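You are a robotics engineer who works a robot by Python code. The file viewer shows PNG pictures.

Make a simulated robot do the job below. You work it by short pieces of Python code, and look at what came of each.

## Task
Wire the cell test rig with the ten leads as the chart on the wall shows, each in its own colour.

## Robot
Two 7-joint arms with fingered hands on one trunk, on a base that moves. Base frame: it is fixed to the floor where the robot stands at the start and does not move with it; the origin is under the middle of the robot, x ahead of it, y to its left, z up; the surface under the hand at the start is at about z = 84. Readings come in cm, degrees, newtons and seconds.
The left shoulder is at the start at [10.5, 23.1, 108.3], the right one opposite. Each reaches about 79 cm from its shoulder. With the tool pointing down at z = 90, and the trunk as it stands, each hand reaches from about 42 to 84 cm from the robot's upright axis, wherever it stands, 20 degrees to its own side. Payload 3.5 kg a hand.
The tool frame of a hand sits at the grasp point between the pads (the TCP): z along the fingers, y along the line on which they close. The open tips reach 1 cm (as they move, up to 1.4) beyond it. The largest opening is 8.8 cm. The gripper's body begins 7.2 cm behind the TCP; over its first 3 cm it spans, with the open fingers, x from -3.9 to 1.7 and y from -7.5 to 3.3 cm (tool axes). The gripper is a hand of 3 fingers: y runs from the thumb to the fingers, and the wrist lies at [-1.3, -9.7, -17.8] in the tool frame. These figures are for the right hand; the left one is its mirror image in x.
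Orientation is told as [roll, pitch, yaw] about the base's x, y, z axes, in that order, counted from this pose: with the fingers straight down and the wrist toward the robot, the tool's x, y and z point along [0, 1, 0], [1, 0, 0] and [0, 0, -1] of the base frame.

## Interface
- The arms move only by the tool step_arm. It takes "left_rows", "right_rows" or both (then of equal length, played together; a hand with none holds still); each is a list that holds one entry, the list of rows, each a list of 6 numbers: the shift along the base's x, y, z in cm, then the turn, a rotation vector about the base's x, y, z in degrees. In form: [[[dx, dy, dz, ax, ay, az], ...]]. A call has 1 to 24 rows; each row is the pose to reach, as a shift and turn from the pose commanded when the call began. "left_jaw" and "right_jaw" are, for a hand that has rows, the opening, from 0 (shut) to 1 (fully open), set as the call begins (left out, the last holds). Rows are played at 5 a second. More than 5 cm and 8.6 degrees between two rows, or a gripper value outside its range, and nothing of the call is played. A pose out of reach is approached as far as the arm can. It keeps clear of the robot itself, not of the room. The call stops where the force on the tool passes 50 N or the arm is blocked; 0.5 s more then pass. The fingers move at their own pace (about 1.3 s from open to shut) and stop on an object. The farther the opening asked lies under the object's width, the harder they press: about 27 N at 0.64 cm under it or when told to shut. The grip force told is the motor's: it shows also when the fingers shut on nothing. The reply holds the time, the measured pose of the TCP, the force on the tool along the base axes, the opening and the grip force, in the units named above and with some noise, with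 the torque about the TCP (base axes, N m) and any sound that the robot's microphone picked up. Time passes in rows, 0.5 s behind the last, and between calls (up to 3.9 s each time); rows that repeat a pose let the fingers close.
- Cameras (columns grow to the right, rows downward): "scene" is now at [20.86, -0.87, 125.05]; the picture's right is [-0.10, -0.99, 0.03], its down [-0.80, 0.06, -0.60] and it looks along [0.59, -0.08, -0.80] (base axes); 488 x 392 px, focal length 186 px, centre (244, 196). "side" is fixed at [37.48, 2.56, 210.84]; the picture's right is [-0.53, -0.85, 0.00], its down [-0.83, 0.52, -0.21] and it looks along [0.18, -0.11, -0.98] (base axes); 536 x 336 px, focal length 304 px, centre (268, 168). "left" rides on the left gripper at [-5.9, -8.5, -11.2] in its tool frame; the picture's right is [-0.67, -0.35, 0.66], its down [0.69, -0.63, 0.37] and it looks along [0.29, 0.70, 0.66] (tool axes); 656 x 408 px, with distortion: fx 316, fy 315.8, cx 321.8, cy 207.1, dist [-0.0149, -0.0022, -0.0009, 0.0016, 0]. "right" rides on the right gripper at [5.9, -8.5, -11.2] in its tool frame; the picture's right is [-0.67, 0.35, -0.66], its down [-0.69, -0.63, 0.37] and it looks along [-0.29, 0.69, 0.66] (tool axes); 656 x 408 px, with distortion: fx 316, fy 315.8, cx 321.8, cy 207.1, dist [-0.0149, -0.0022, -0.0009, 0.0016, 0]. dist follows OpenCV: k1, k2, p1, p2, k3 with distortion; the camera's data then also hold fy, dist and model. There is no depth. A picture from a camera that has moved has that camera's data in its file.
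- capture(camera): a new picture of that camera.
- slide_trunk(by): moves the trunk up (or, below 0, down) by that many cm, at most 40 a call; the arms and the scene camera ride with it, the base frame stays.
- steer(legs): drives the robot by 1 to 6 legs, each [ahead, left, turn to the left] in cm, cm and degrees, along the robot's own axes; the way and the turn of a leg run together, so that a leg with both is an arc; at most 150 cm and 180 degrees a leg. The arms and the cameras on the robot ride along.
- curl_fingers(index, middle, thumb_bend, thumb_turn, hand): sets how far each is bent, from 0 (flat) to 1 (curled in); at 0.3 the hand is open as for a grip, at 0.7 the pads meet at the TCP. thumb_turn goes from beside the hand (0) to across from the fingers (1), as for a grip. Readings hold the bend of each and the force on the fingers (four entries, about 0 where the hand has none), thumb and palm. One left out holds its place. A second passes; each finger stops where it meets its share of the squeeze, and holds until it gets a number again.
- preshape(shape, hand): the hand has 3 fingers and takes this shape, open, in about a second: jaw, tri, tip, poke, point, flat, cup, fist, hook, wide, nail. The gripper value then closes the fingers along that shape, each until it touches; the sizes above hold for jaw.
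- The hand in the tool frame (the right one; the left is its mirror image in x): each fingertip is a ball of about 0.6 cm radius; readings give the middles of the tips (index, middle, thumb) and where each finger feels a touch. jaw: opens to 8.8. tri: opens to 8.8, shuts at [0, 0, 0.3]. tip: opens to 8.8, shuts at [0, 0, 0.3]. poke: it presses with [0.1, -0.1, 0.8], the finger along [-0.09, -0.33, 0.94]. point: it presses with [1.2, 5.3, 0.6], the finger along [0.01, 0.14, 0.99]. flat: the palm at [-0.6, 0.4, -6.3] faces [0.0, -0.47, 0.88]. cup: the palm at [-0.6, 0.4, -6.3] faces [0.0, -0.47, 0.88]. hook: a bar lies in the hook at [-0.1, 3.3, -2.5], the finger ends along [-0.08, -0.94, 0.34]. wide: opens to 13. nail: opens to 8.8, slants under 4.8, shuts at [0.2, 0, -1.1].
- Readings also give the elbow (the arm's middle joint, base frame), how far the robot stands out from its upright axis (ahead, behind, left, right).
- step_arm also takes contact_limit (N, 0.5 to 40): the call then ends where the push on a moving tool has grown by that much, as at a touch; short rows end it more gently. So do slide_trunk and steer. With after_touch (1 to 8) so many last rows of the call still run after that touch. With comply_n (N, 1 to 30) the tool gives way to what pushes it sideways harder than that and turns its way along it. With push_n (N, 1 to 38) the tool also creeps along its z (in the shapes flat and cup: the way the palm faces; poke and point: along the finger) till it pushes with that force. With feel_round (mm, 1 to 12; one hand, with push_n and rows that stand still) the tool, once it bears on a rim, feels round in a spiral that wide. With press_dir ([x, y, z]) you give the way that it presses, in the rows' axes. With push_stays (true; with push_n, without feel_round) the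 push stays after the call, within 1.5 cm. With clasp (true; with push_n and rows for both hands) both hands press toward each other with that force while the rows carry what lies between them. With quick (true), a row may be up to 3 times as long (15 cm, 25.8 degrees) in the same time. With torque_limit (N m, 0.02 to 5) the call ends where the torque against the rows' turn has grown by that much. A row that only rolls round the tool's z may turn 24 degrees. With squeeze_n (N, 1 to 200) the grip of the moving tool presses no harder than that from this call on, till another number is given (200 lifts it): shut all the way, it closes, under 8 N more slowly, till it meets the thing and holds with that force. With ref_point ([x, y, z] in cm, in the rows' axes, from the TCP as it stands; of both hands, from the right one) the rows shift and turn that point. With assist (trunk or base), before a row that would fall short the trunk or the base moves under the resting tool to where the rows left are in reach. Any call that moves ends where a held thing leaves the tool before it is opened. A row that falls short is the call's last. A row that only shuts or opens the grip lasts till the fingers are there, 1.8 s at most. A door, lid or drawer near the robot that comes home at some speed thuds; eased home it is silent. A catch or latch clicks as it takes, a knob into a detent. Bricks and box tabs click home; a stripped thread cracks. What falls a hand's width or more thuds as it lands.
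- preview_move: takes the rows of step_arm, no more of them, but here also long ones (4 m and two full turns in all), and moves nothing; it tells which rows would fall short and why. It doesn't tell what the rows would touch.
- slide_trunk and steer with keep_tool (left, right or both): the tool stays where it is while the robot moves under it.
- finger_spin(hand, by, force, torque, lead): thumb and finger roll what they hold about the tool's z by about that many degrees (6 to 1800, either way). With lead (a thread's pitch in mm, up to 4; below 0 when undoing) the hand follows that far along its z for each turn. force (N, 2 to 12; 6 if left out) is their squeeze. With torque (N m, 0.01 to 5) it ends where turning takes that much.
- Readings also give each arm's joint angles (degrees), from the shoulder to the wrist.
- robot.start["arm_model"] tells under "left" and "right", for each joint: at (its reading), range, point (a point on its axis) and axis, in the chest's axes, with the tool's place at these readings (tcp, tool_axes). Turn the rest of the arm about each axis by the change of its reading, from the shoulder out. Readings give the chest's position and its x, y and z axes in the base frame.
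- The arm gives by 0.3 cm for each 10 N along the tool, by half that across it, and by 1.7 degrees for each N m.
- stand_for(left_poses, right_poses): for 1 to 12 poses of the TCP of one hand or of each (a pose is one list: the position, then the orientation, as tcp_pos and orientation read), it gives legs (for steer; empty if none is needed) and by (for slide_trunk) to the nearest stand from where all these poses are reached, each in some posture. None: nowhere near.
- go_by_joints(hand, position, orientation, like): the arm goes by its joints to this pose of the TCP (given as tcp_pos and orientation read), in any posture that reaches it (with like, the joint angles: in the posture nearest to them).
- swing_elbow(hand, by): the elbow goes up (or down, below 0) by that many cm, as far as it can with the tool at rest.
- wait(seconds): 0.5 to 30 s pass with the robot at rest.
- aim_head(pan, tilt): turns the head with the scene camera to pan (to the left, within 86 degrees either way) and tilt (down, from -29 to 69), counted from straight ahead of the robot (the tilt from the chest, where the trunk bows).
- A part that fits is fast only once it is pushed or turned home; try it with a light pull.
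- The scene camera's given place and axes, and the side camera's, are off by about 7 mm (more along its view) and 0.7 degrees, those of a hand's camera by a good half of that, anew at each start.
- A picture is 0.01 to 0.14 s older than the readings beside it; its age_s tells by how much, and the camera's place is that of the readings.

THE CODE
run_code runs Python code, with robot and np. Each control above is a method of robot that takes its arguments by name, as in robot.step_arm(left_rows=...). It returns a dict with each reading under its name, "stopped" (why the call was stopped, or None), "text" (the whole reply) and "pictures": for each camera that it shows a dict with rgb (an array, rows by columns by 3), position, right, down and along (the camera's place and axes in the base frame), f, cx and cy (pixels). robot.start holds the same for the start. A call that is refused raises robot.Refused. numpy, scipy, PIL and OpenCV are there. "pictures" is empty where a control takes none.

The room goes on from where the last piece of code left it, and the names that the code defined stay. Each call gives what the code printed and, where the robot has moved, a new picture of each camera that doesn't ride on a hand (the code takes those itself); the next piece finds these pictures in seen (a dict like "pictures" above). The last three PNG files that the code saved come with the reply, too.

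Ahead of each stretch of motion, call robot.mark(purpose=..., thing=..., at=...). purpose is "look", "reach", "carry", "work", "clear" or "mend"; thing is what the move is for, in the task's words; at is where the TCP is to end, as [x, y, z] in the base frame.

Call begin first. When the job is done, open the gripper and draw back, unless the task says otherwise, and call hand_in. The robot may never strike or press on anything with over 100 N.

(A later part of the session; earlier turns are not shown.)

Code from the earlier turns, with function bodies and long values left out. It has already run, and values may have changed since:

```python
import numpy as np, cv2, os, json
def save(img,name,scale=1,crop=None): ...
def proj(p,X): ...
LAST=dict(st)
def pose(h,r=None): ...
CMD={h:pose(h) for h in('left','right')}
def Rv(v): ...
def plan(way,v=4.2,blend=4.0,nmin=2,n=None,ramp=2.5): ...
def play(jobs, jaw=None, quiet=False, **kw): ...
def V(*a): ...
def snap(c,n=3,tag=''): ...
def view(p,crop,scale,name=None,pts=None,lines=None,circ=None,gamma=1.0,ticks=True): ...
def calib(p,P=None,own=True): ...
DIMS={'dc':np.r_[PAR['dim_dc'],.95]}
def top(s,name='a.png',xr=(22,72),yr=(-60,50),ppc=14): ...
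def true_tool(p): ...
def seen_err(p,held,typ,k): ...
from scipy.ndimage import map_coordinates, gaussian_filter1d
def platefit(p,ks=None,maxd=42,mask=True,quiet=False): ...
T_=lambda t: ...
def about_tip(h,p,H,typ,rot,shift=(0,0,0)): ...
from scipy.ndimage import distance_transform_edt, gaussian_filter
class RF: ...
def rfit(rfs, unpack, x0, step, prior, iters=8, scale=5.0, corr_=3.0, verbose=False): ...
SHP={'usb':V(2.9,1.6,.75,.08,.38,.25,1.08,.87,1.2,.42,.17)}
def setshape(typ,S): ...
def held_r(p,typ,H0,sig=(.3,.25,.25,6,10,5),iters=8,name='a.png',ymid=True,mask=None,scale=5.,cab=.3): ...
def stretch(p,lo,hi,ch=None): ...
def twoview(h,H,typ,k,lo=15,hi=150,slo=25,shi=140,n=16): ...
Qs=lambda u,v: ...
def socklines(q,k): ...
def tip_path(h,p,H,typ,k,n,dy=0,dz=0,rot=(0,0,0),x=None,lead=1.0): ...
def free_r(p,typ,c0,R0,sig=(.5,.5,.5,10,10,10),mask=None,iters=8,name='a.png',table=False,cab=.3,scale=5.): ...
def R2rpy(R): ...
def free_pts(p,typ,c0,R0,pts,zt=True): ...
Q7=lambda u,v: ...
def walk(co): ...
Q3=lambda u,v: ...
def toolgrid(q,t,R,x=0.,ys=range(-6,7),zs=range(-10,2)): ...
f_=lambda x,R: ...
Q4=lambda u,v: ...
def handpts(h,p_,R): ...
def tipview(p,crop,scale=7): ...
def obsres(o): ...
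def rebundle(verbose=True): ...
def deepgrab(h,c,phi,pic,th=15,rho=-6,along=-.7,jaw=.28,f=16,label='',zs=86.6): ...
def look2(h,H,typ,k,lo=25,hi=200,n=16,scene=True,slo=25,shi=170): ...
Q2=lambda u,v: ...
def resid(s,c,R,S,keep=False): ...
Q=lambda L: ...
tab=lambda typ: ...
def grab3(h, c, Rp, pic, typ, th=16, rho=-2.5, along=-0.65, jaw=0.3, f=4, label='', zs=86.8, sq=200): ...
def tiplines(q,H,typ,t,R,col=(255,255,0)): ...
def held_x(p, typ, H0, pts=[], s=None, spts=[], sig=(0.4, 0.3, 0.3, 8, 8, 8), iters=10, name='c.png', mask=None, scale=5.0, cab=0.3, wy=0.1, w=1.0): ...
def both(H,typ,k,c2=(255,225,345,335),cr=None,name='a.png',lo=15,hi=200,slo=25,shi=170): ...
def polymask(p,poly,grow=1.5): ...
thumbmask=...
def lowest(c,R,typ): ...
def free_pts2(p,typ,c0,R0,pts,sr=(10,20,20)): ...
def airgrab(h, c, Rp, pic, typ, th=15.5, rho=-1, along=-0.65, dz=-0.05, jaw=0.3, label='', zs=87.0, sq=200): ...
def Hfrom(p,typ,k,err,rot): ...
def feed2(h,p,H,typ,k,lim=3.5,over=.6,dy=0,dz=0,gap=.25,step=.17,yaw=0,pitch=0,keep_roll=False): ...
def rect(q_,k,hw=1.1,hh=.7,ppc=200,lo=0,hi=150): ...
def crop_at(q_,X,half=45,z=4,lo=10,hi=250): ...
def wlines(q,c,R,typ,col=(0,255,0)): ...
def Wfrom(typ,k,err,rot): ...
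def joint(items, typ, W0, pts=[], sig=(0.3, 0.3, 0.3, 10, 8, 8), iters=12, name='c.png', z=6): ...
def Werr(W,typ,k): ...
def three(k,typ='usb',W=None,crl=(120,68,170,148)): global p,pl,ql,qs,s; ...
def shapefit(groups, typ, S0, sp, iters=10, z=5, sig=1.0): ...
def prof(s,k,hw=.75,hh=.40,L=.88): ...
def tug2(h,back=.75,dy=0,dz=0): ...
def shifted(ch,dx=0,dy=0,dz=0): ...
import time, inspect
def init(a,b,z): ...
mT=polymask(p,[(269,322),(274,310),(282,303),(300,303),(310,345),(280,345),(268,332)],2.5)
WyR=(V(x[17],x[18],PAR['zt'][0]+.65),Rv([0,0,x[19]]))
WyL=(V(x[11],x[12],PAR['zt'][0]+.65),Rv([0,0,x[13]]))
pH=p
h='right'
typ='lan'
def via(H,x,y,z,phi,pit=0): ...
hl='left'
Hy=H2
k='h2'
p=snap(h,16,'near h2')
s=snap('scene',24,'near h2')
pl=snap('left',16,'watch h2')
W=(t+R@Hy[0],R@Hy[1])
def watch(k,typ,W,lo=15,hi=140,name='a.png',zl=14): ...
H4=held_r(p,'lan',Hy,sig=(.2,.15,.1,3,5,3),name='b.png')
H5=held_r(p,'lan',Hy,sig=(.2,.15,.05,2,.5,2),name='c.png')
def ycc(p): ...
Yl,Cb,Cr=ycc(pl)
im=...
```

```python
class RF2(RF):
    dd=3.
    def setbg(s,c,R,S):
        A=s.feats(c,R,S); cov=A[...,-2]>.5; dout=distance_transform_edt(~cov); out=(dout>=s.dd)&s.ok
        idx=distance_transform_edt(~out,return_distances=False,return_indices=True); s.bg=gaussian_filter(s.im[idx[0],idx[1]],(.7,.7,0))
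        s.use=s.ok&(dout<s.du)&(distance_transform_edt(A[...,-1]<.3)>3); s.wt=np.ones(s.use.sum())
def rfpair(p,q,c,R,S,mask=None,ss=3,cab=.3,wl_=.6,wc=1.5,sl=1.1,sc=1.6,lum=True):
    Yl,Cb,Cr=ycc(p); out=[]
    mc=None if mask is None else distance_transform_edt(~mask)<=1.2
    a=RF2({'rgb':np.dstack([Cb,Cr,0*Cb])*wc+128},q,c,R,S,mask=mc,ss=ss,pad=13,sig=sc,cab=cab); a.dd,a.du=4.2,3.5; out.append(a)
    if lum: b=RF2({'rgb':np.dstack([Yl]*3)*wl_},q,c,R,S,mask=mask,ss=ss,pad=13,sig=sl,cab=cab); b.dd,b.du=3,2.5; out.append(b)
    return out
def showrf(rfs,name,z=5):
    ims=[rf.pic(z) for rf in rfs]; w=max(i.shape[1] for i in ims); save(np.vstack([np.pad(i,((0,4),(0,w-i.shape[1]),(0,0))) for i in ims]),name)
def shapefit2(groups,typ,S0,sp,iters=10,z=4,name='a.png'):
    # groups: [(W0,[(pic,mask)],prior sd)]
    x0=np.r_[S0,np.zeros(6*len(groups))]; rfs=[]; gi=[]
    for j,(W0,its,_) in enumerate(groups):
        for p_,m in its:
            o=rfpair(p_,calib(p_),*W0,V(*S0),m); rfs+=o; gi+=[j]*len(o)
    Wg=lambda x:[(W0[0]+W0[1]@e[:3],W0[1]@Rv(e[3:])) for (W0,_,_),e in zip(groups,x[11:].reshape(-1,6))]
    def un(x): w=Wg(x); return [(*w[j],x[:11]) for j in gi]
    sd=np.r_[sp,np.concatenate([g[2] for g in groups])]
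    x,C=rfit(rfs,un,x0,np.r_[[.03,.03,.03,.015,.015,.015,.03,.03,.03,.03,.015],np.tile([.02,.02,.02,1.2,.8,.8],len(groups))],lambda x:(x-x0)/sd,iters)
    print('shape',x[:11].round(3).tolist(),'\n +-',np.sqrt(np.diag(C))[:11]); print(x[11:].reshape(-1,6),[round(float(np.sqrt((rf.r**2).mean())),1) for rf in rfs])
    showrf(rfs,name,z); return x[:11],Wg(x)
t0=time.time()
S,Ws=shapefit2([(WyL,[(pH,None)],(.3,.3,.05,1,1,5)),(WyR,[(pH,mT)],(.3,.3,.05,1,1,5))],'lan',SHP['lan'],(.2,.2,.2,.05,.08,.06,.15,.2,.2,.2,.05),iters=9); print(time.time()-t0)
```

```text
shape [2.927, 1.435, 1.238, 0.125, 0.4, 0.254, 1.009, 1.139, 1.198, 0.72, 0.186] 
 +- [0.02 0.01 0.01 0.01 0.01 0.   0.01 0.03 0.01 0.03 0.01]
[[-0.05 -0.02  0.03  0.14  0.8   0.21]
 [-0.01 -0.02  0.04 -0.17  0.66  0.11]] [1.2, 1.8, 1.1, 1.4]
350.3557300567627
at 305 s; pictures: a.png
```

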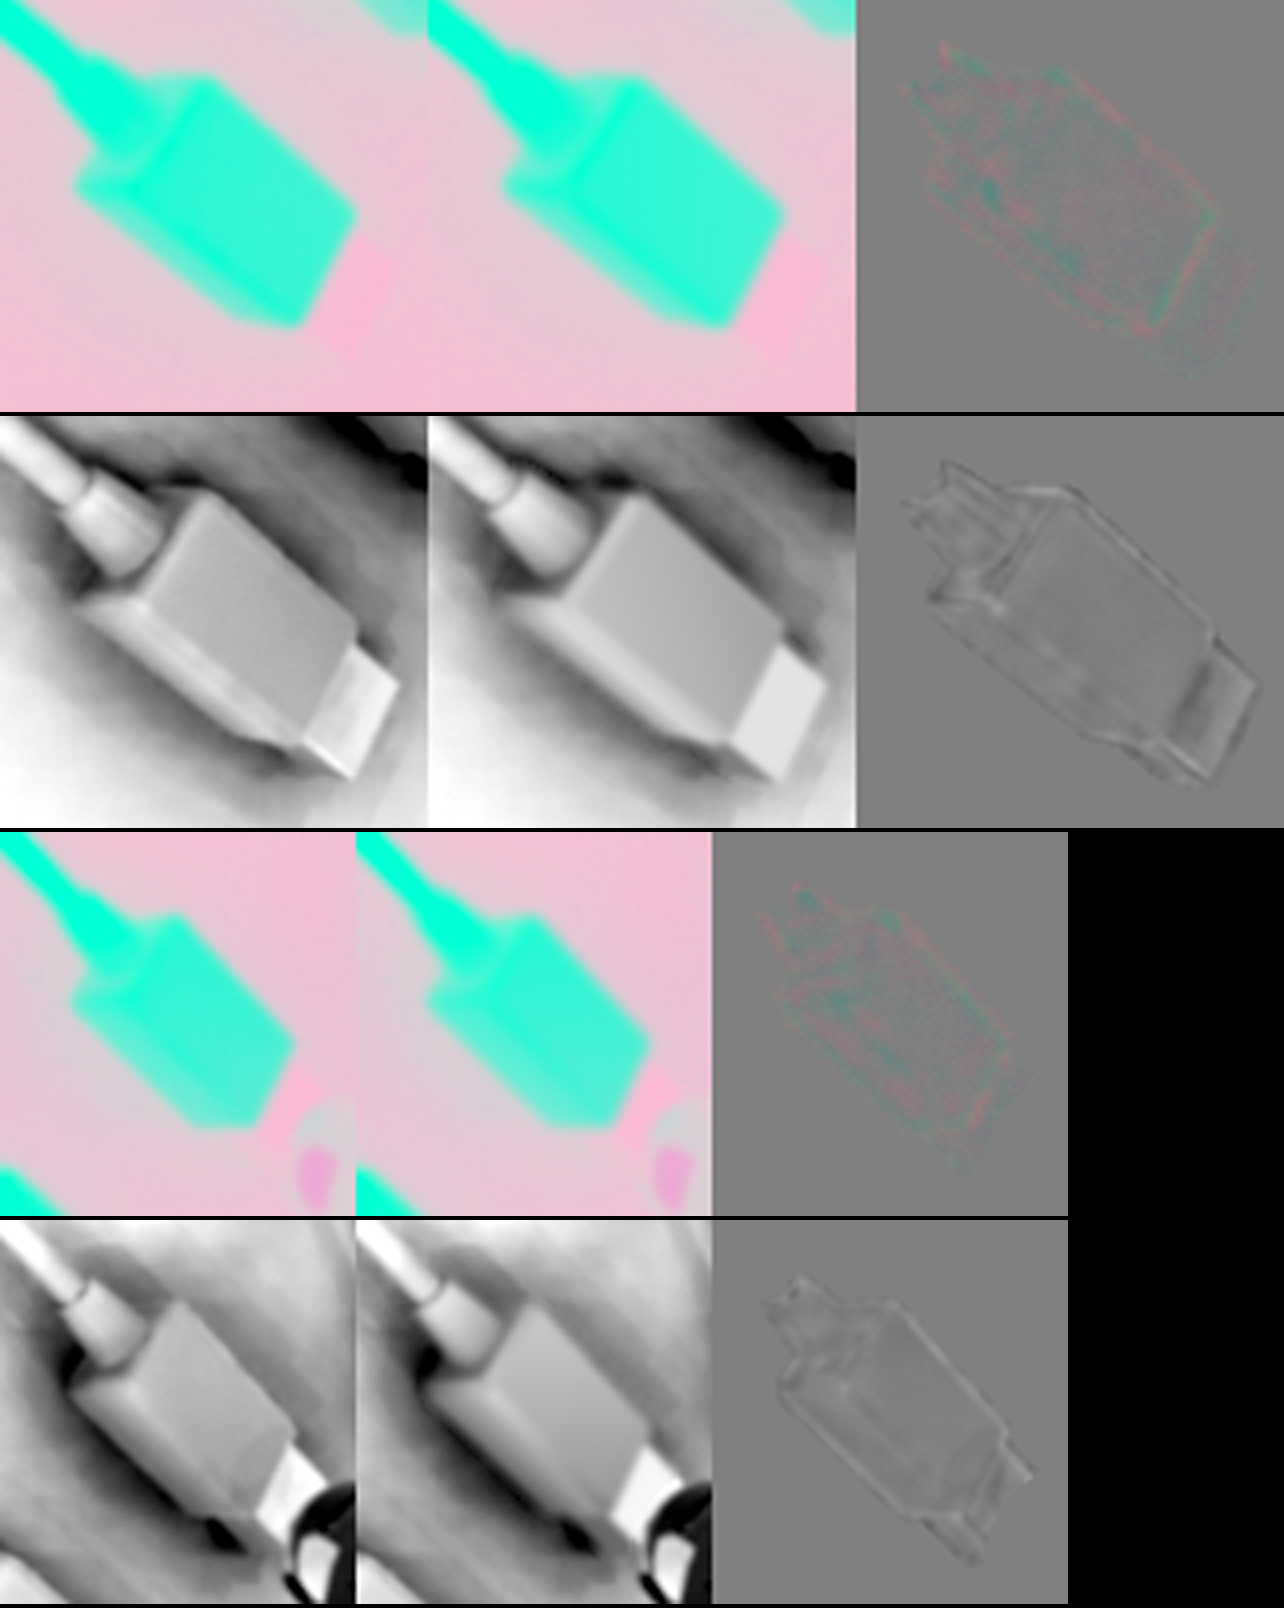

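```python
setshape('lan',S)
def joint2(items,typ,W0,sig=(.3,.3,.3,6,6,5),iters=7,name='c.png',z=5,extra=None):
    # items: [(picture, mask, kwargs)]
    S=SHP[typ]; un1=lambda x:(W0[0]+W0[1]@x[:3],W0[1]@Rv(x[3:]),S); rfs=[]
    for it in items: rfs+=rfpair(it[0],calib(it[0]),*un1(np.zeros(6)),it[1],**(it[2] if len(it)>2 else {}))
    un=lambda x:[un1(x)]*len(rfs)
    pr=lambda x:np.r_[x/np.array(sig),extra(*un1(x)[:2]) if extra else []]
    x,C=rfit(rfs,un,np.zeros(6),[.02,.02,.02,1.2,.8,.8],pr,iters,scale=3.); c,R,_=un1(x)
    L=S[0]/2+S[7]; G=np.zeros((2,6)); G[0,1]=G[1,2]=1; G[0,5]=np.radians(L); G[1,4]=-np.radians(L)
    print('change',x,'+-',np.sqrt(np.diag(C)),'tip sd',np.sqrt(np.diag(G@C@G.T)),'rms',[round(float(np.sqrt((rf.r**2).mean())),1) for rf in rfs])
    if name: showrf(rfs,name,z)
    return c,R
def inplug(p,W):
    h=p['cam']; t,R=true_tool(p); H=(R.T@(W[0]-t),R.T@W[1]); print('tips in plug',((np.array(p['state'][h+'_fingertips'])-H[0])@H[1]).round(2).tolist()); return H
t0=time.time(); mR=thumbmask(p)
Wa=joint2([(p,mR,dict(sl=1.0))],typ,W,name='a.png'); print(Werr(Wa,typ,k)); inplug(p,Wa); print(time.time()-t0)
```

```text
change [-0.11 -0.13  0.04 -1.73  0.07 -2.83] +- [0.02 0.02 0.02 0.59 0.52 0.49] tip sd [0.04 0.03] rms [2.3, 3.3]
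(array([-0.69, -0.37, -0.01]), array([-1.8 ,  0.75, -3.21]))
tips in plug [[-1.27, 1.38, -0.17], [0.18, 1.36, 0.36], [-0.6, -0.85, -0.1]]
63.217392683029175
at 305 s; pictures: a.png
```

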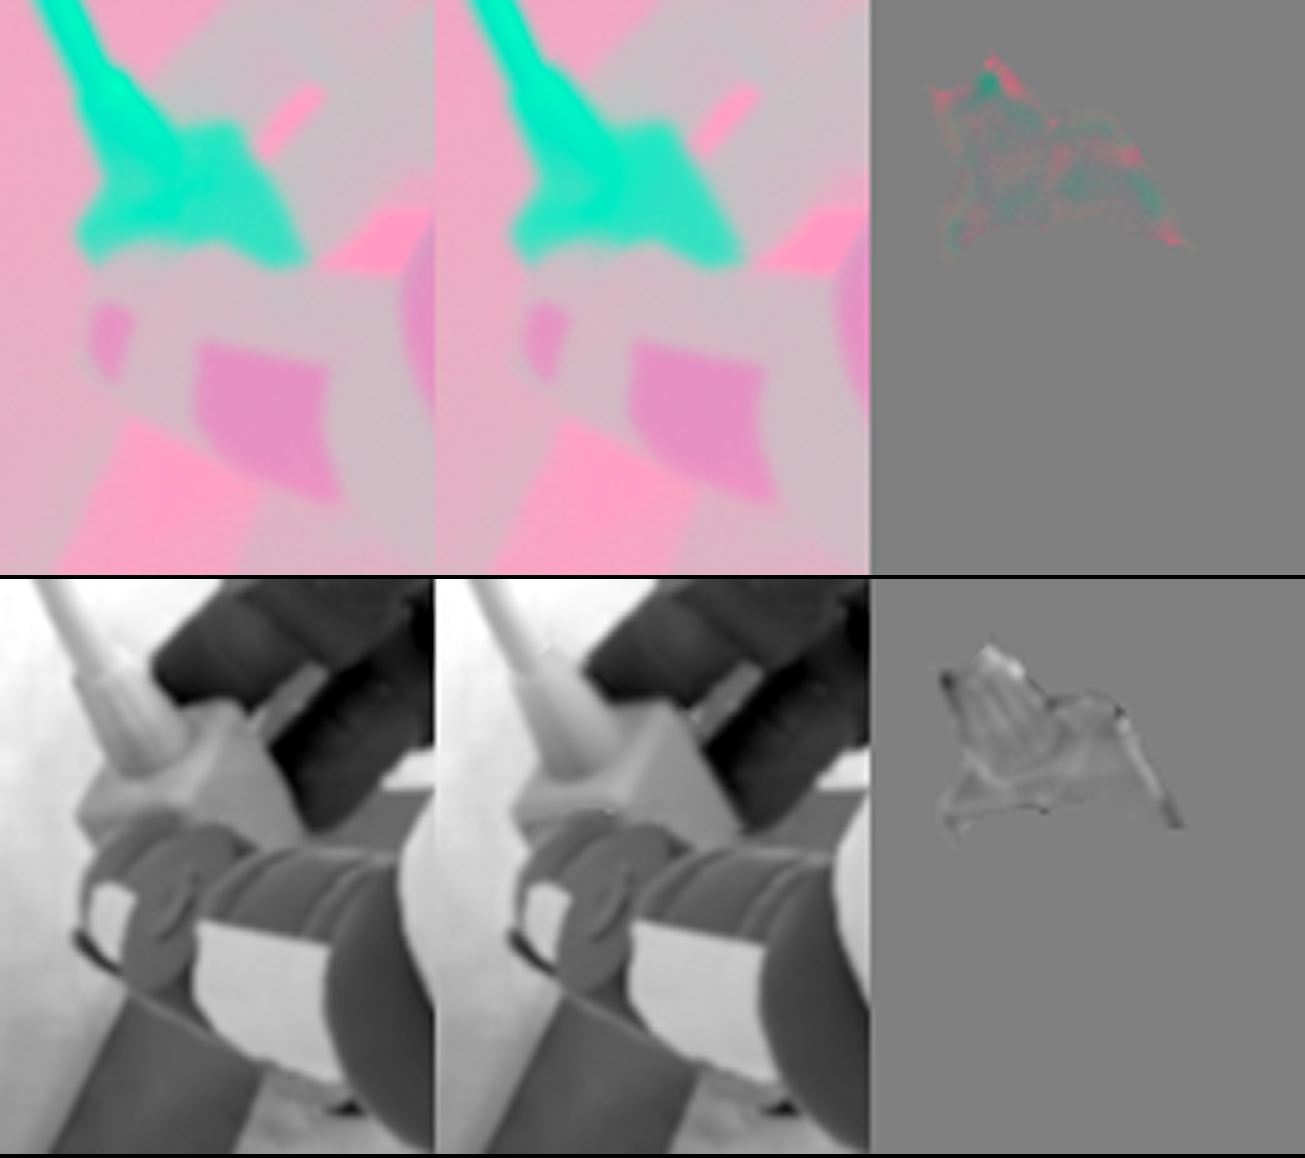

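```python
Yl,Cb,Cr=ycc(pl); print('u from 233'); 
for v_ in range(66,87): print(v_,' '.join('%4d'%a for a in (-Cb[v_,233:251]).round()),' | ',' '.join('%3d'%a for a in Yl[v_,233:249].round()))
mL=polymask(pl,[(200,30),(262,30),(254,64),(246,65),(244,69),(243,73),(240,74),(236,73),(228,72),(200,72)],0)
def fing(p,off=.1,sd=.06,sy=1.5):
    h=p['cam']; t,R=true_tool(p); tp=t+np.array(p['state'][h+'_fingertips'])@R.T; sg=1 if h=='right' else -1
    def f(c,Rp):
        a=(tp-c)@Rp; return np.array([(sg*(a[0,1]*.65+a[1,1]*.35+a[2,1])/2-off)/sd,(a[0,1]-a[1,1])/.12])
    return f
Wb=joint2([(p,mR,dict(sl=1.0)),(pl,mL,dict(sl=1.0,wc=3,wl_=1.2,ss=5))],typ,W,name='a.png',extra=fing(p)); print(Werr(Wb,typ,k)); inplug(p,Wb); watch(k,typ,Wb,name='b.png')
```

```text
u from 233
66   -9   -9   -9   -9   -8   -6   -4    0    2    4    7   11   16   17   14    6   -2   -7  |  126 127 128 126 120 103  76  55  52  57  60  58  53  51  59  82
67  -10  -10   -9   -9   -9   -7   -5   -3   -1    1    3    8   15   18   15    7   -2   -8  |  118 121 123 123 118 102  76  54  50  59  68  69  62  58  69  92
68  -10  -10  -10   -9   -9   -7   -6   -4   -3   -3    0    5   12   17   14    6   -3   -9  |  112 115 116 117 113  97  70  50  49  62  77  78  68  64  78 100
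69  -11  -10  -10   -9   -8   -7   -5   -6   -5   -4   -3    2    9   14   11    2   -5   -9  |  107 109 109 110 105  88  63  48  55  75  88  82  66  66  84 105
70  -10  -10  -10   -9   -8   -7   -6   -6   -6   -5   -3    2    9   12    9    1   -7  -10  |  105 105 104 103  93  74  54  51  68  90  96  81  63  67  90 110
71  -10  -10   -9   -8   -7   -6   -5   -4   -5   -5   -2    6   12   13    6   -1   -7  -10  |  104 100  97  92  77  59  49  61  84  98  93  75  62  73  95 112
72   -9   -9   -8   -7   -5   -4   -1    0    0    1    6   11   17   15    6   -3   -8  -11  |  108  97  86  73  59  48  52  72  92  96  83  67  66  78  97 110
73   -9   -8   -7   -4   -1    2    5    7    9   12   16   22   22   16    4   -5   -9  -10  |  114 104  86  66  51  47  56  73  86  83  72  68  71  78  87 100
74   -9   -8   -4    0    6   12   16   20   22   26   30   32   28   17    4   -6  -10  -11  |  119 118 105  84  65  59  63  71  75  74  73  74  76  75  74  83
75   -9   -8   -3    3   12   20   27   33   37   40   41   38   31   16    1   -8  -11  -11  |  122 126 120 103  86  77  76  76  76  78  79  80  79  72  63  67
76  -10   -9   -4    3   14   24   32   38   41   45   44   40   29   12   -2  -10  -12  -11  |  124 127 122 107  95  89  86  84  83  85  85  85  81  69  56  56
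77  -12  -11   -8   -2    8   17   25   30   35   39   39   34   23    8   -6  -13  -13  -12  |  119 120 114  98  88  86  85  85  87  89  89  88  83  68  53  50
78  -16  -14  -12   -8   -2    4   10   15   21   24   25   20   12   -1  -10  -15  -15  -14  |   97 102  99  86  77  76  77  79  83  85  87  85  78  64  53  49
79  -20  -18  -15  -13  -10   -7   -4    0    3    6    6    4   -2   -8  -15  -17  -16  -15  |   73  79  82  77  72  71  70  71  74  76  76  75  68  59  52  50
80  -22  -19  -17  -15  -13  -12  -11  -10   -9   -8   -8  -10  -12  -16  -18  -18  -17  -17  |   63  67  72  74  73  70  68  67  67  68  68  65  61  56  53  52
81  -20  -19  -17  -15  -15  -14  -14  -14  -14  -15  -16  -17  -18  -20  -20  -19  -19  -18  |   65  67  72  75  73  70  67  66  66  65  63  61  59  56  54  53
82  -17  -17  -15  -15  -14  -14  -14  -15  -15  -17  -19  -20  -21  -21  -20  -20  -19  -18  |   79  76  77  76  73  69  67  66  66  64  62  61  59  57  56  53
83  -13  -13  -13  -13  -13  -13  -13  -14  -15  -18  -19  -21  -22  -22  -21  -20  -20  -19  |   98  94  89  81  73  68  66  66  65  63  62  60  58  57  56  54
84  -10  -10  -11  -12  -12  -12  -13  -13  -15  -17  -19  -20  -22  -21  -20  -20  -20  -19  |  105 102  96  85  72  66  64  65  66  65  62  59  57  57  56  54
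85   -9   -9   -9   -9  -10  -11  -11  -12  -14  -15  -17  -20  -20  -21  -20  -20  -20  -19  |   97  91  88  80  69  63  65  68  72  74  67  58  56  55  55  54
86   -8   -8   -7   -7   -8   -9   -9  -10  -11  -13  -15  -17  -19  -20  -20  -20  -20  -19  |   93  79  72  65  61  63  69  77  85  86  76  62  55  54  55  54
change [ 0.07  0.12 -0.19  0.66  0.59 -1.28] +- [0.01 0.01 0.01 0.64 0.29 0.28] tip sd [0.02 0.01] rms [2.2, 3.8, 6.6, 7.5]
(array([-0.5 , -0.05, -0.27]), array([ 0.6 ,  1.27, -1.67]))
tips in plug [[-1.41, 1.15, -0.01], [0.04, 1.12, 0.53], [-0.81, -1.08, 0.16]]
(array([-0.5 , -0.05, -0.27]), array([ 0.6 ,  1.27, -1.67]))
at 305 s; pictures: a.png, b.png
```

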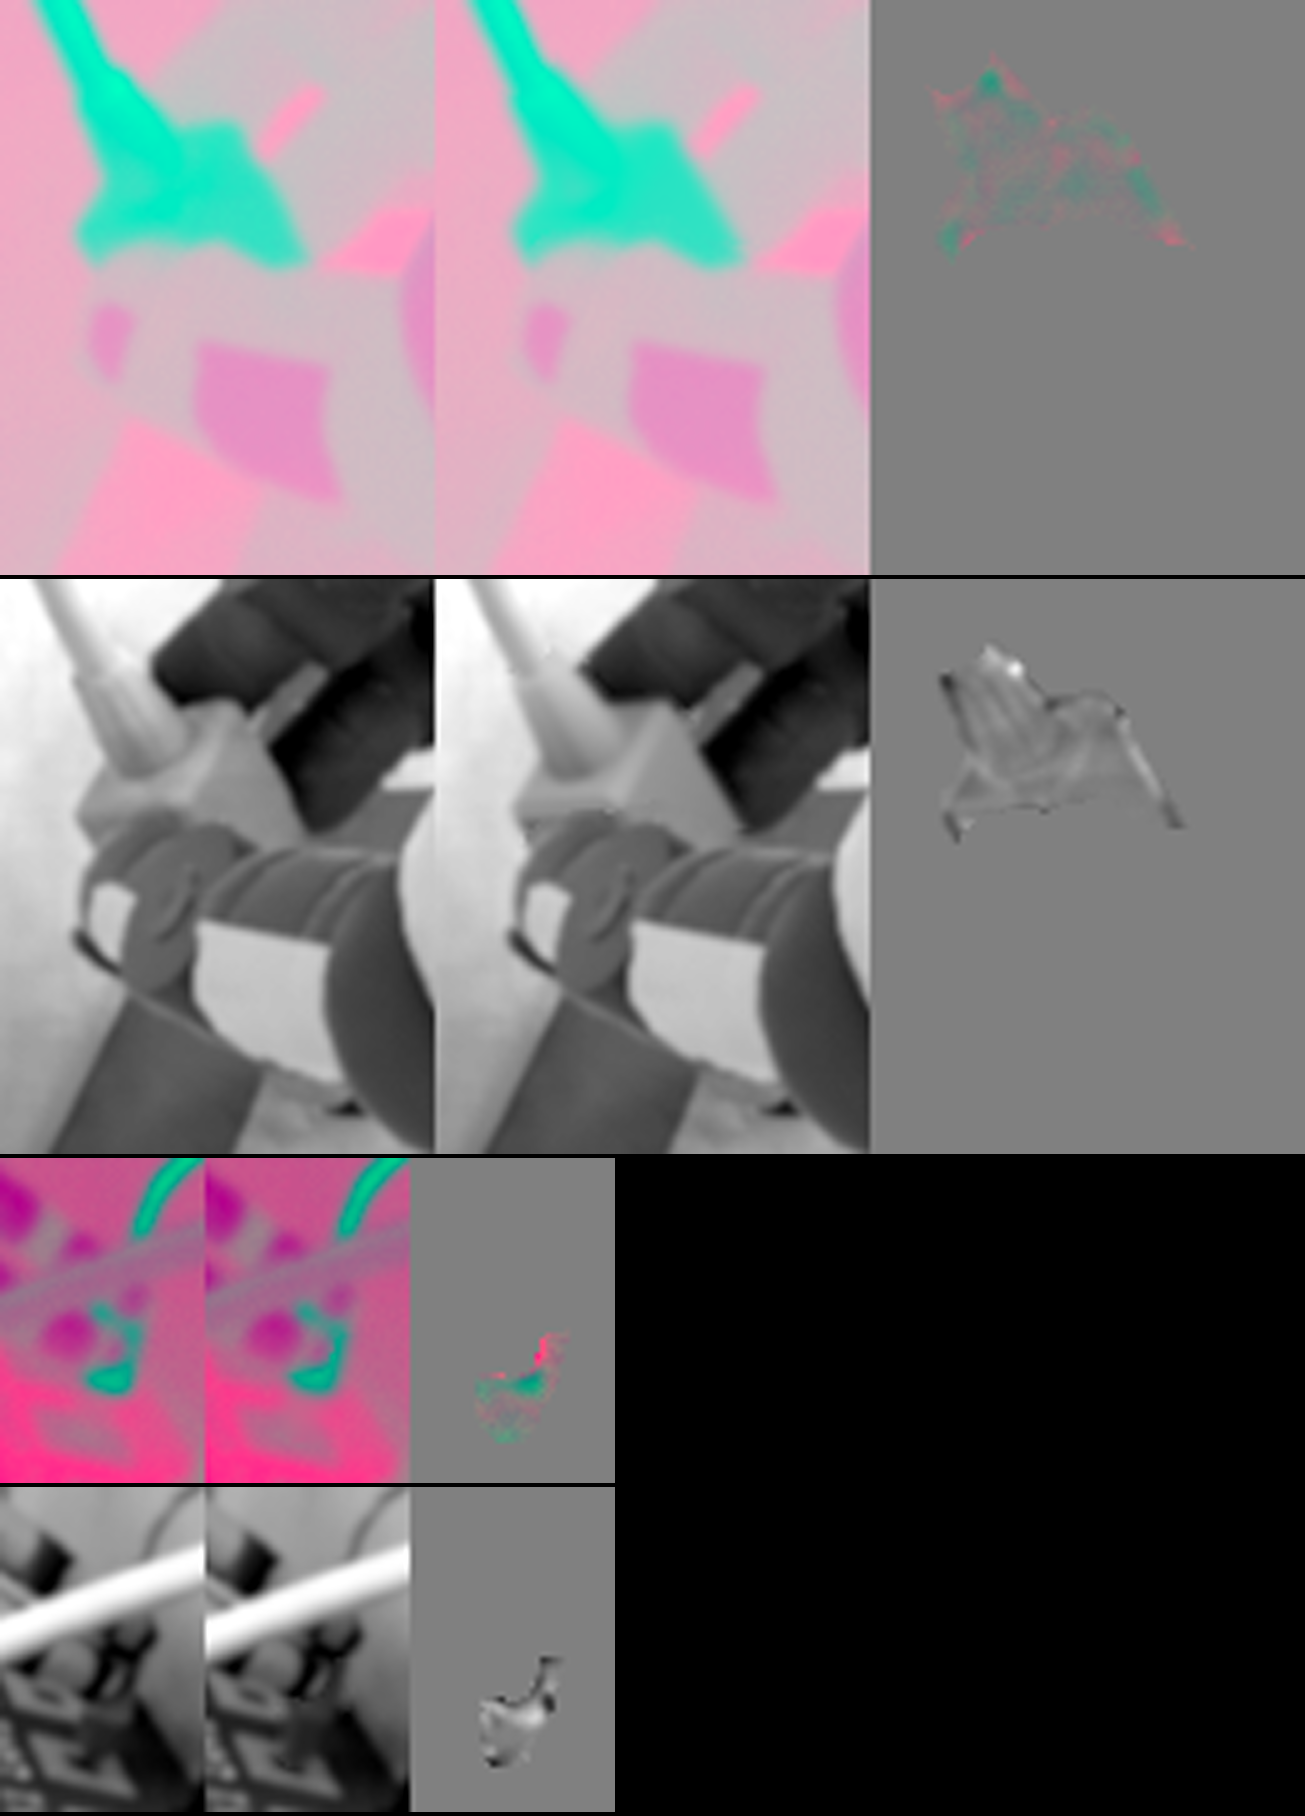

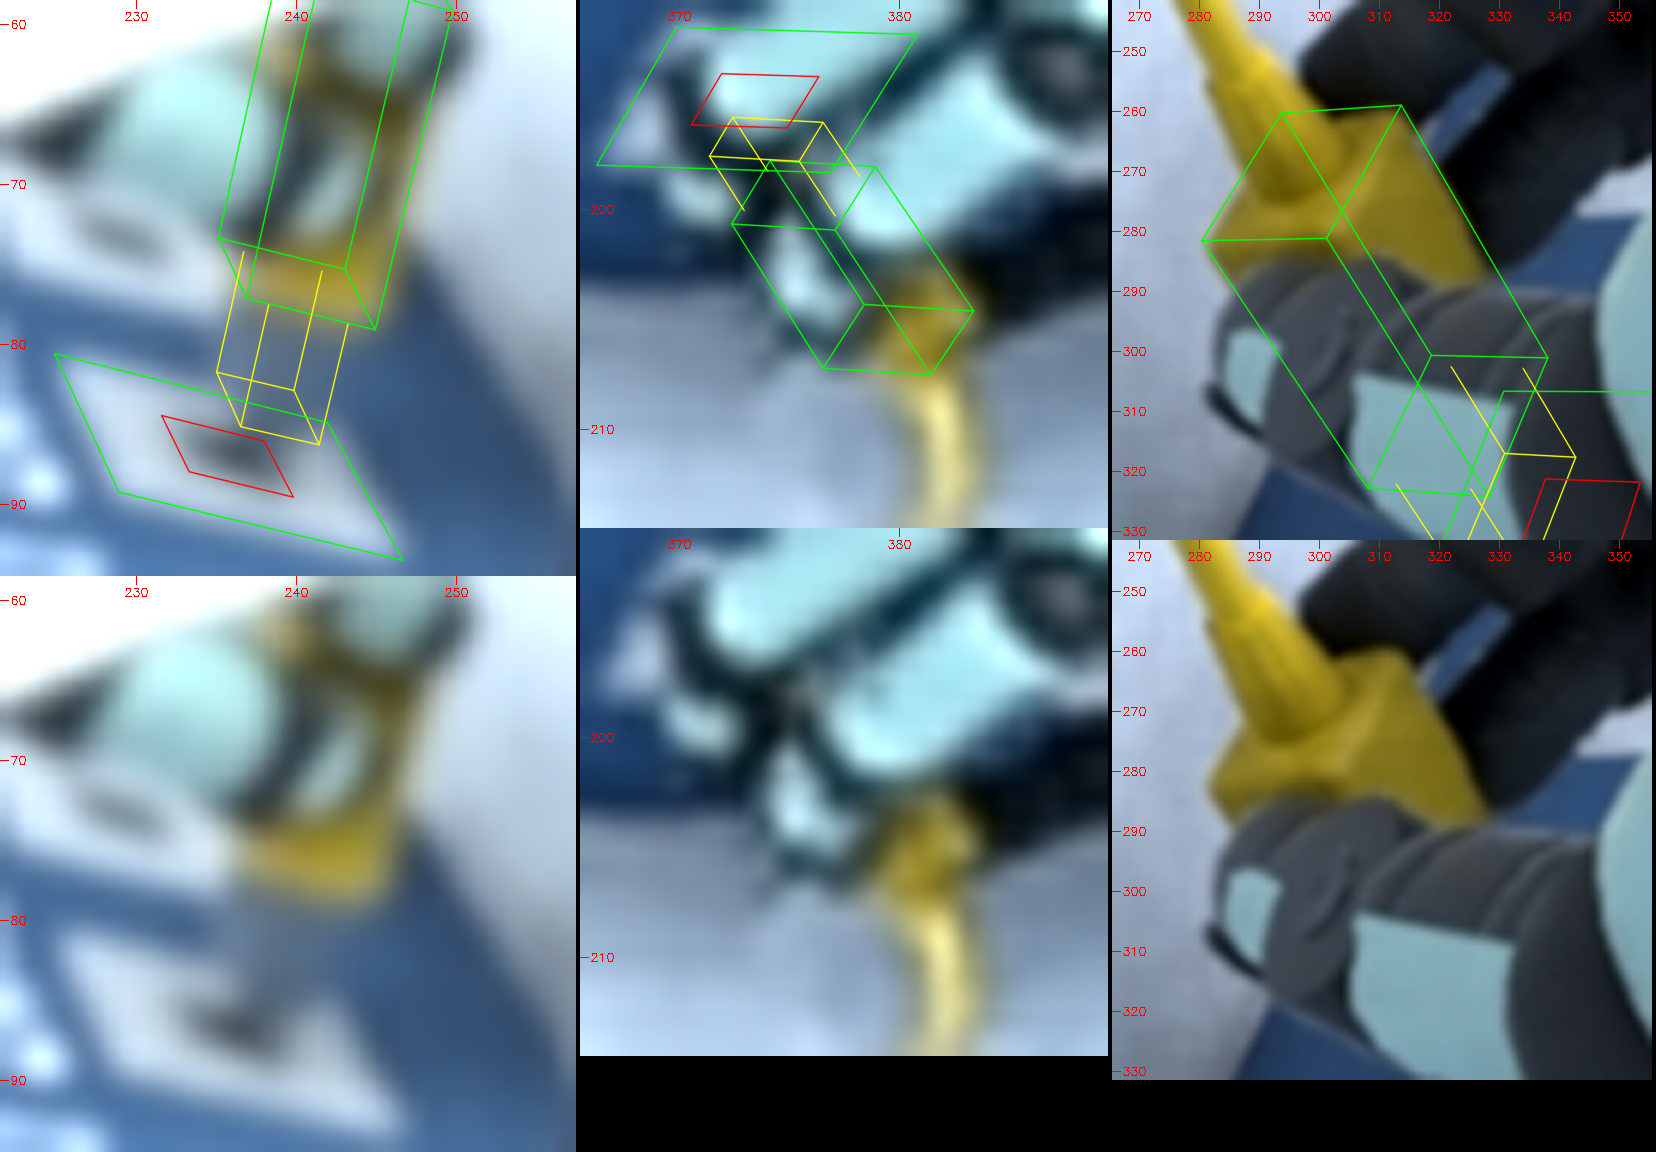

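```python
def looks(k,n=16):
    global p,s,pl
    p=snap(h,n,'near '+k); platefit(p,quiet=True); s=snap('scene',20,'near '+k); platefit(s,maxd=80,mask=False,quiet=True); pl=snap(hl,n+8,'watch '+k); platefit(pl,maxd=60,quiet=True)
def world(p,H): t,R=true_tool(p); return t+R@H[0],R@H[1]
def correct(k,typ,W,gap,dy=0,dz=0,f=1.):
    H=inplug(p,W); e,w=Werr(W,typ,k); a=about_tip(h,p,H,typ,-w*f,V(-gap,dy,dz)-e)
    robot.mark(purpose='carry',thing='plug lined up with '+k,at=[round(float(x),1) for x in a[0]])
    play({h:plan([CMD[h],a],nmin=3,v=1.,ramp=1.5)},quiet=True); return H
Hy=correct(k,typ,Wb,.2); looks(k); W=world(p,Hy); print(LAST[h+'_wrist_force']); watch(k,typ,W)
```

```text
tips in plug [[-1.41, 1.15, -0.01], [0.04, 1.12, 0.53], [-0.81, -1.08, 0.16]]
[0.2, 0.8, 0.1]
(array([-0.16,  0.03,  0.01]), array([ 0.31, -0.01,  0.32]))
at 307 s; pictures: scene, side, a.png
```

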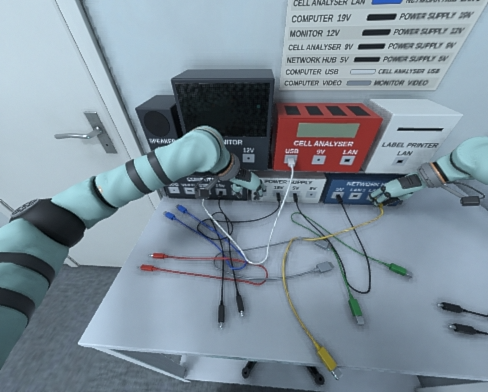

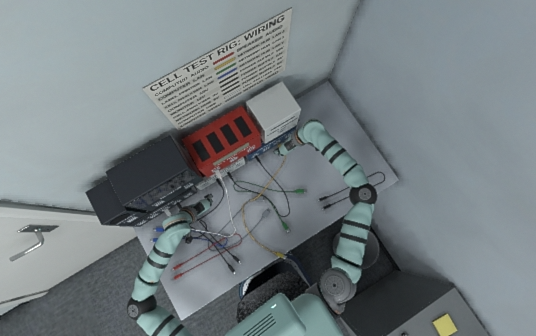

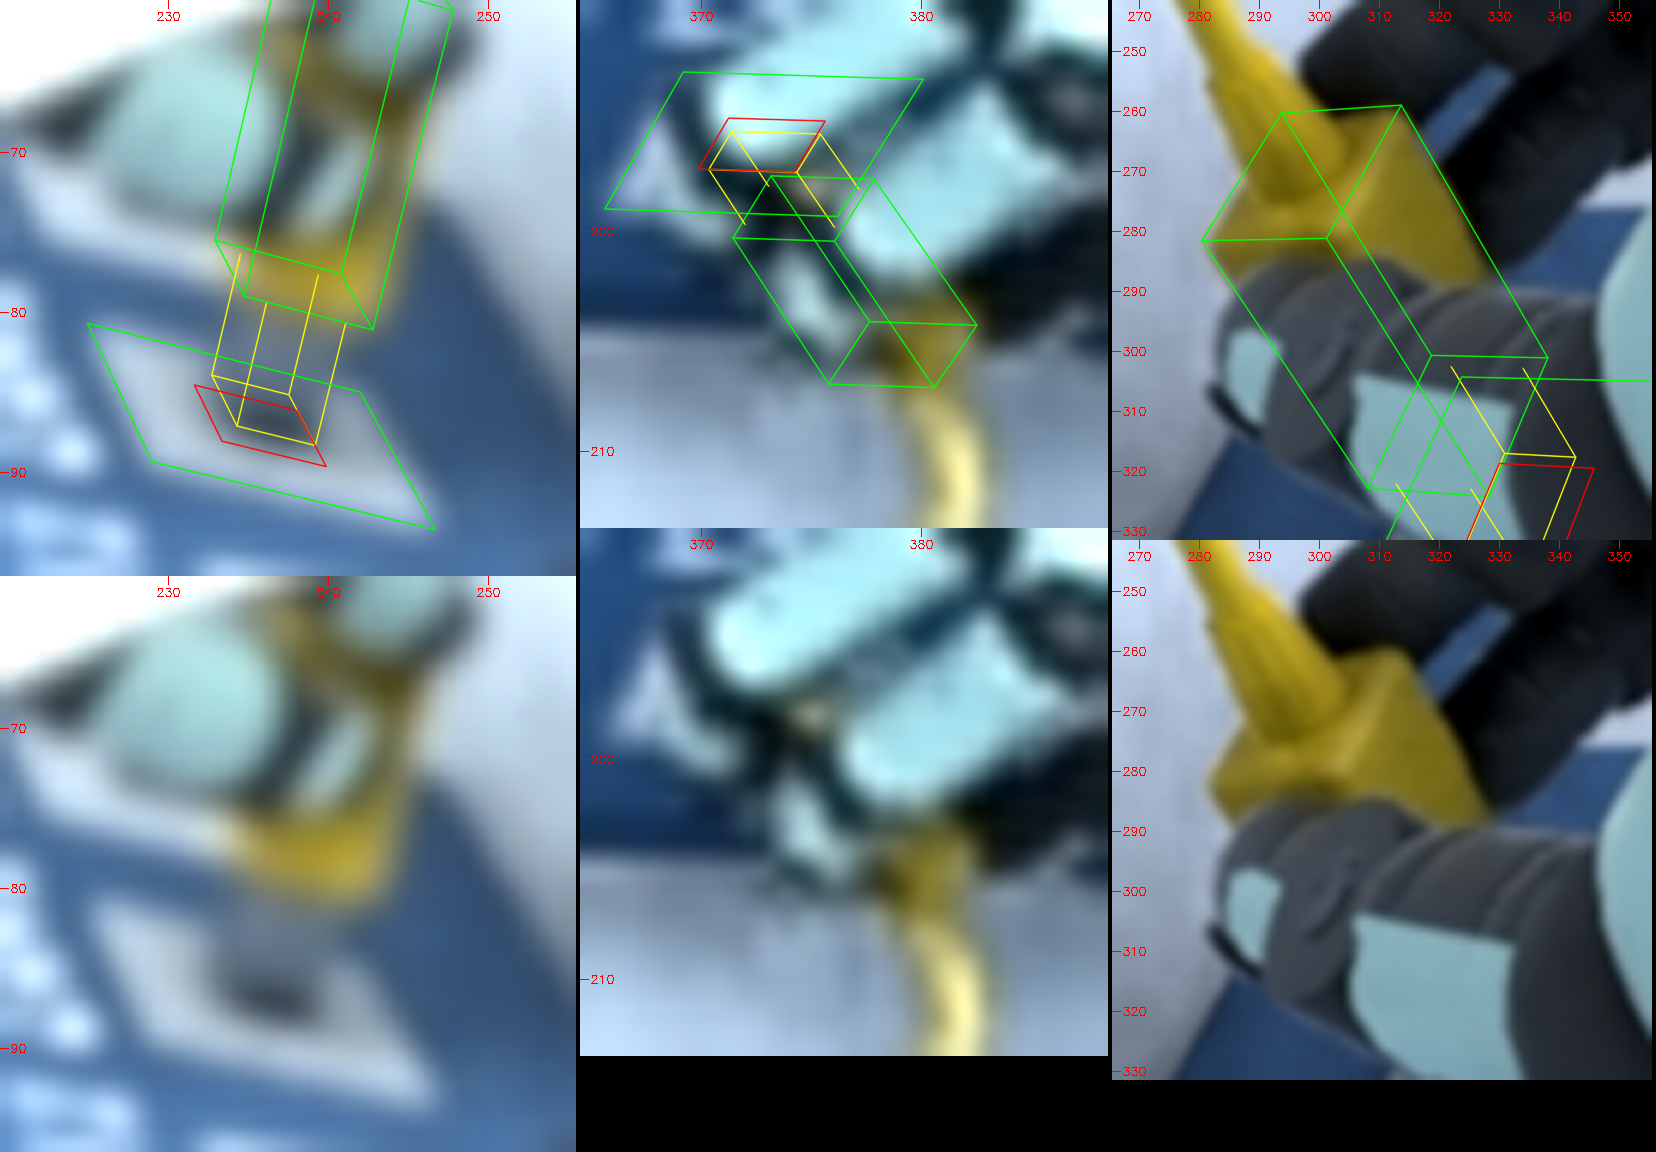

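```python
def feed3(k,typ,W,lim=4.5,over=.75,step=.14,dy=0,dz=0):
    e,w=Werr(W,typ,k); c=CMD[h]; p0=pose(h)[0]
    robot.mark(purpose='work',thing='push plug into '+k,at=[round(float(x),1) for x in c[0]+V(-e[0]+DIMS[typ][3],0,0)])
    xs=np.arange(step,-e[0]+over+.01,step); sh=V(0,dy-e[1],dz-e[2])
    r=play({h:[(c[0]+V(x,0,0)+sh,c[1]) for x in xs]},contact_limit=lim)
    d=pose(h)[0]-p0; print('depth',round(e[0]+d[0],2),'moved',d,'F',r[h+'_wrist_force'],[l for l in r['text'].split('\n') if 'heard' in l]); return r
r=feed3(k,typ,W); looks(k,10); W=world(p,Hy); watch(k,typ,W)
```

```text
right tcp [63.25, -20.77, 88.48] [-17.7, -0.8, 94.3] F [-2.7, 1.5, 0.2] M [0.03, 0.04, 0.04] w 0.97 g 16.4 ff [9.8, 6.4, 0.0, 0.0, 14.6, 0.1]
   q [80.3, 72.1, -62.0, 60.4, 155.4, -87.5, -74.5] elbow [30.59, -31.02, 106.47] tips [[0.51, 1.06, 0.26], [-0.97, 0.98, 0.29], [0.01, -1.21, 0.18]]
   stopped: stopped in row 6 (right hand): the force on the tool changed by as much as was asked; the commanded pose now lies on the row's line, as far along as the tool got | clock: 308.6 | right joints allow a turn about the tool's z of: [60.0, -170.0] | stopped in row 6 (right hand): the force on the tool changed by as much as was asked; the commanded pose now lies on the row's line, as far along as the tool got
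depth 0.49 moved [ 0.65  0.16 -0.18] F [-2.7, 1.5, 0.2] []
(array([0.49, 0.01, 0.03]), array([ 0.34, -0.04,  0.39]))
at 309 s; pictures: scene, side, a.png
```

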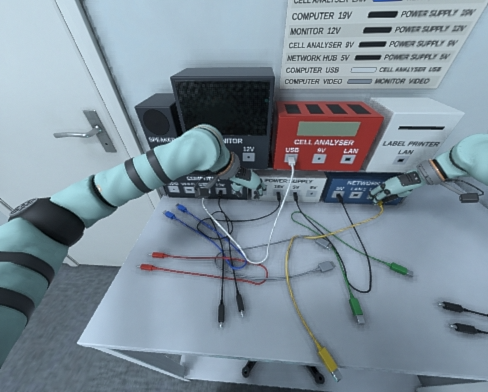

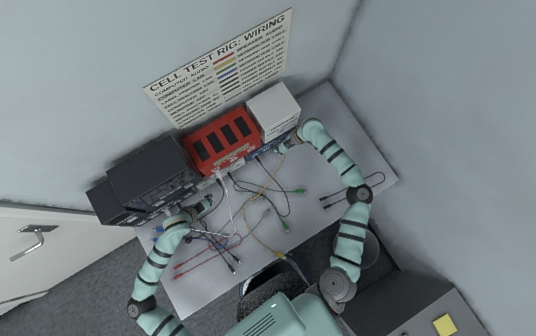

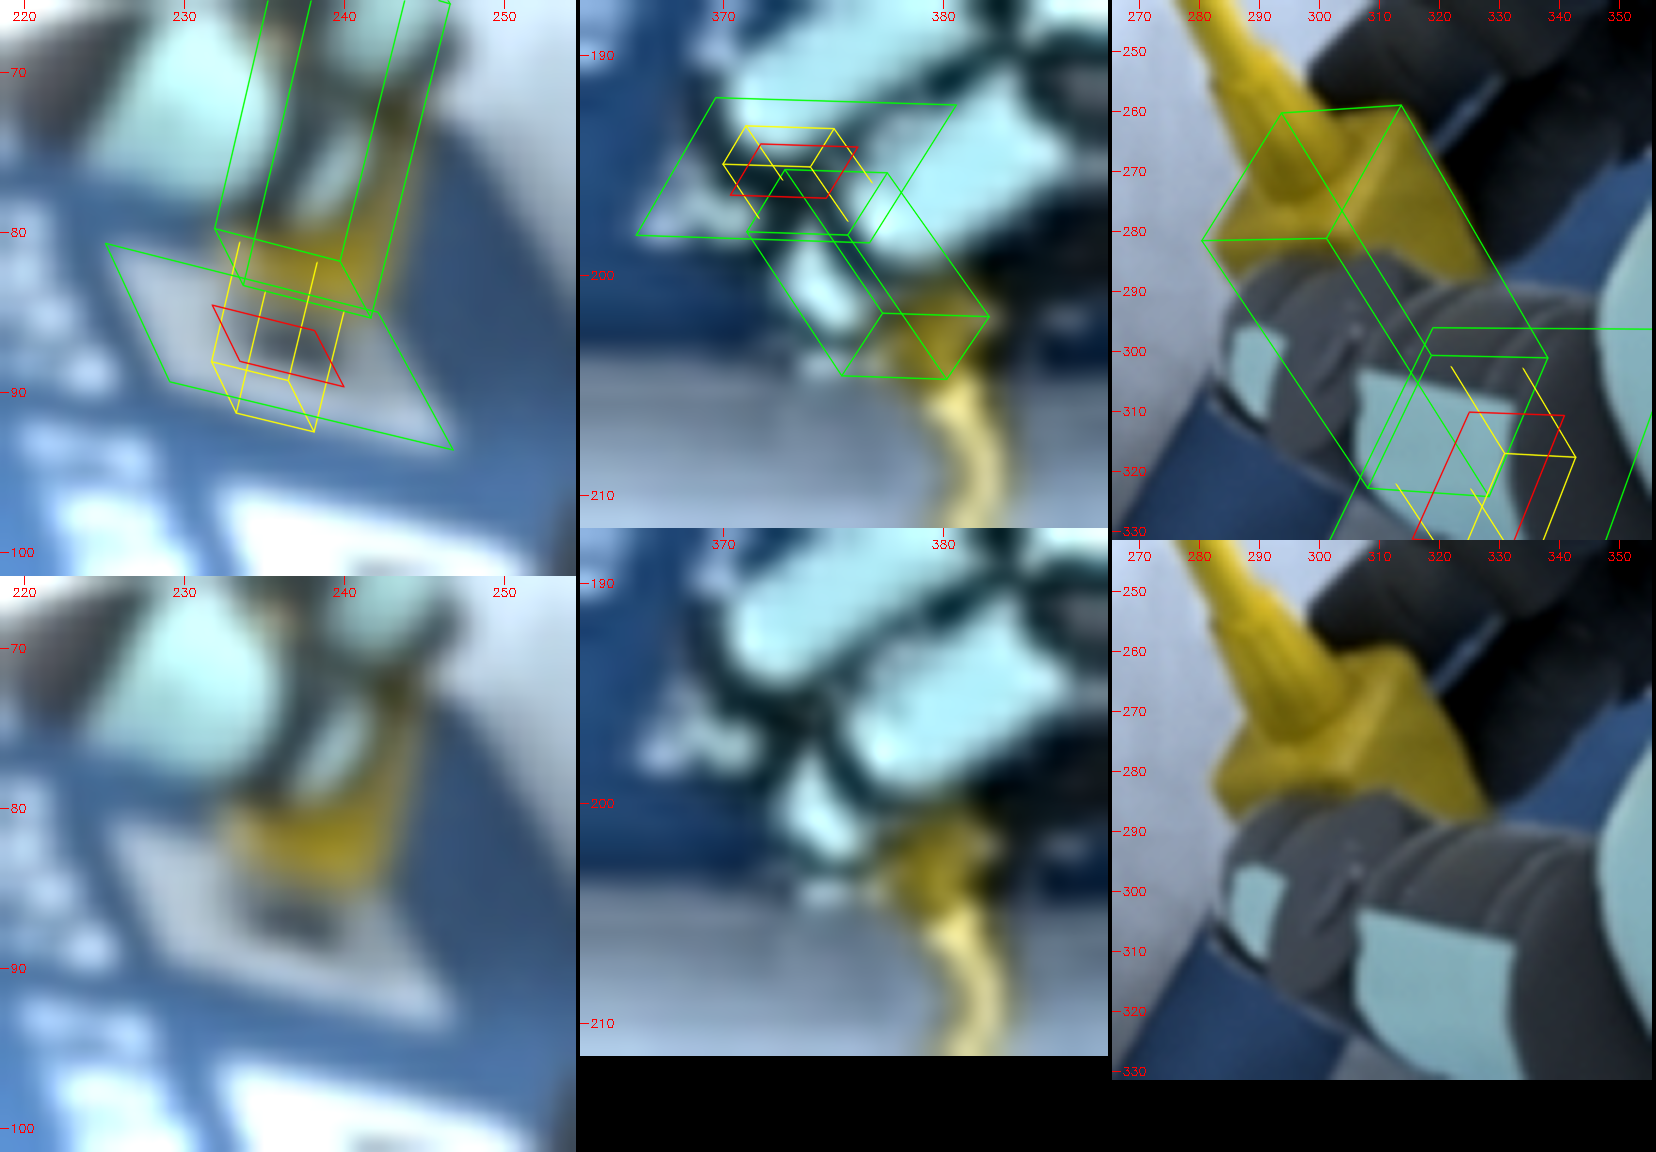

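```python
def shove(x,ky=-.1,kz=-.06,n=3,**kw):
    c=CMD[h]; p0=pose(h)[0]; sg=1 if h=='right' else -1
    r=play({h:[(c[0]+V(1,ky*sg,kz)*x*(i+1)/n,c[1]) for i in range(n)]},jaw={h:0},squeeze_n=200,**kw)
    print('moved',pose(h)[0]-p0,'F',r[h+'_wrist_force'],[l for l in r['text'].split('\n') if 'heard' in l]); return r
r=shove(1.05); looks(k,8); W=world(p,Hy); watch(k,typ,W)
```

```text
right tcp [64.07, -20.97, 88.54] [-17.6, -0.8, 94.4] F [-12.1, 2.7, -0.1] M [0.03, 0.07, 0.02] w 0.84 g 27.3 ff [16.8, 11.8, 0.1, 0.1, 25.1, 0.0]
   q [80.3, 69.1, -59.6, 55.6, 154.5, -90.9, -74.0] elbow [31.63, -30.34, 106.0] tips [[0.46, 0.99, 0.29], [-0.78, 1.05, 0.32], [0.13, -1.11, 0.17]]
   stopped: None | clock: 309.6 | right joints allow a turn about the tool's z of: [60.0, -50.0] | heard: snap
moved [ 0.82 -0.2   0.06] F [-12.1, 2.7, -0.1] ['heard: snap']
(array([ 1.26, -0.08,  0.01]), array([0.34, 0.06, 0.5 ]))
at 310 s; pictures: scene, side, a.png
```

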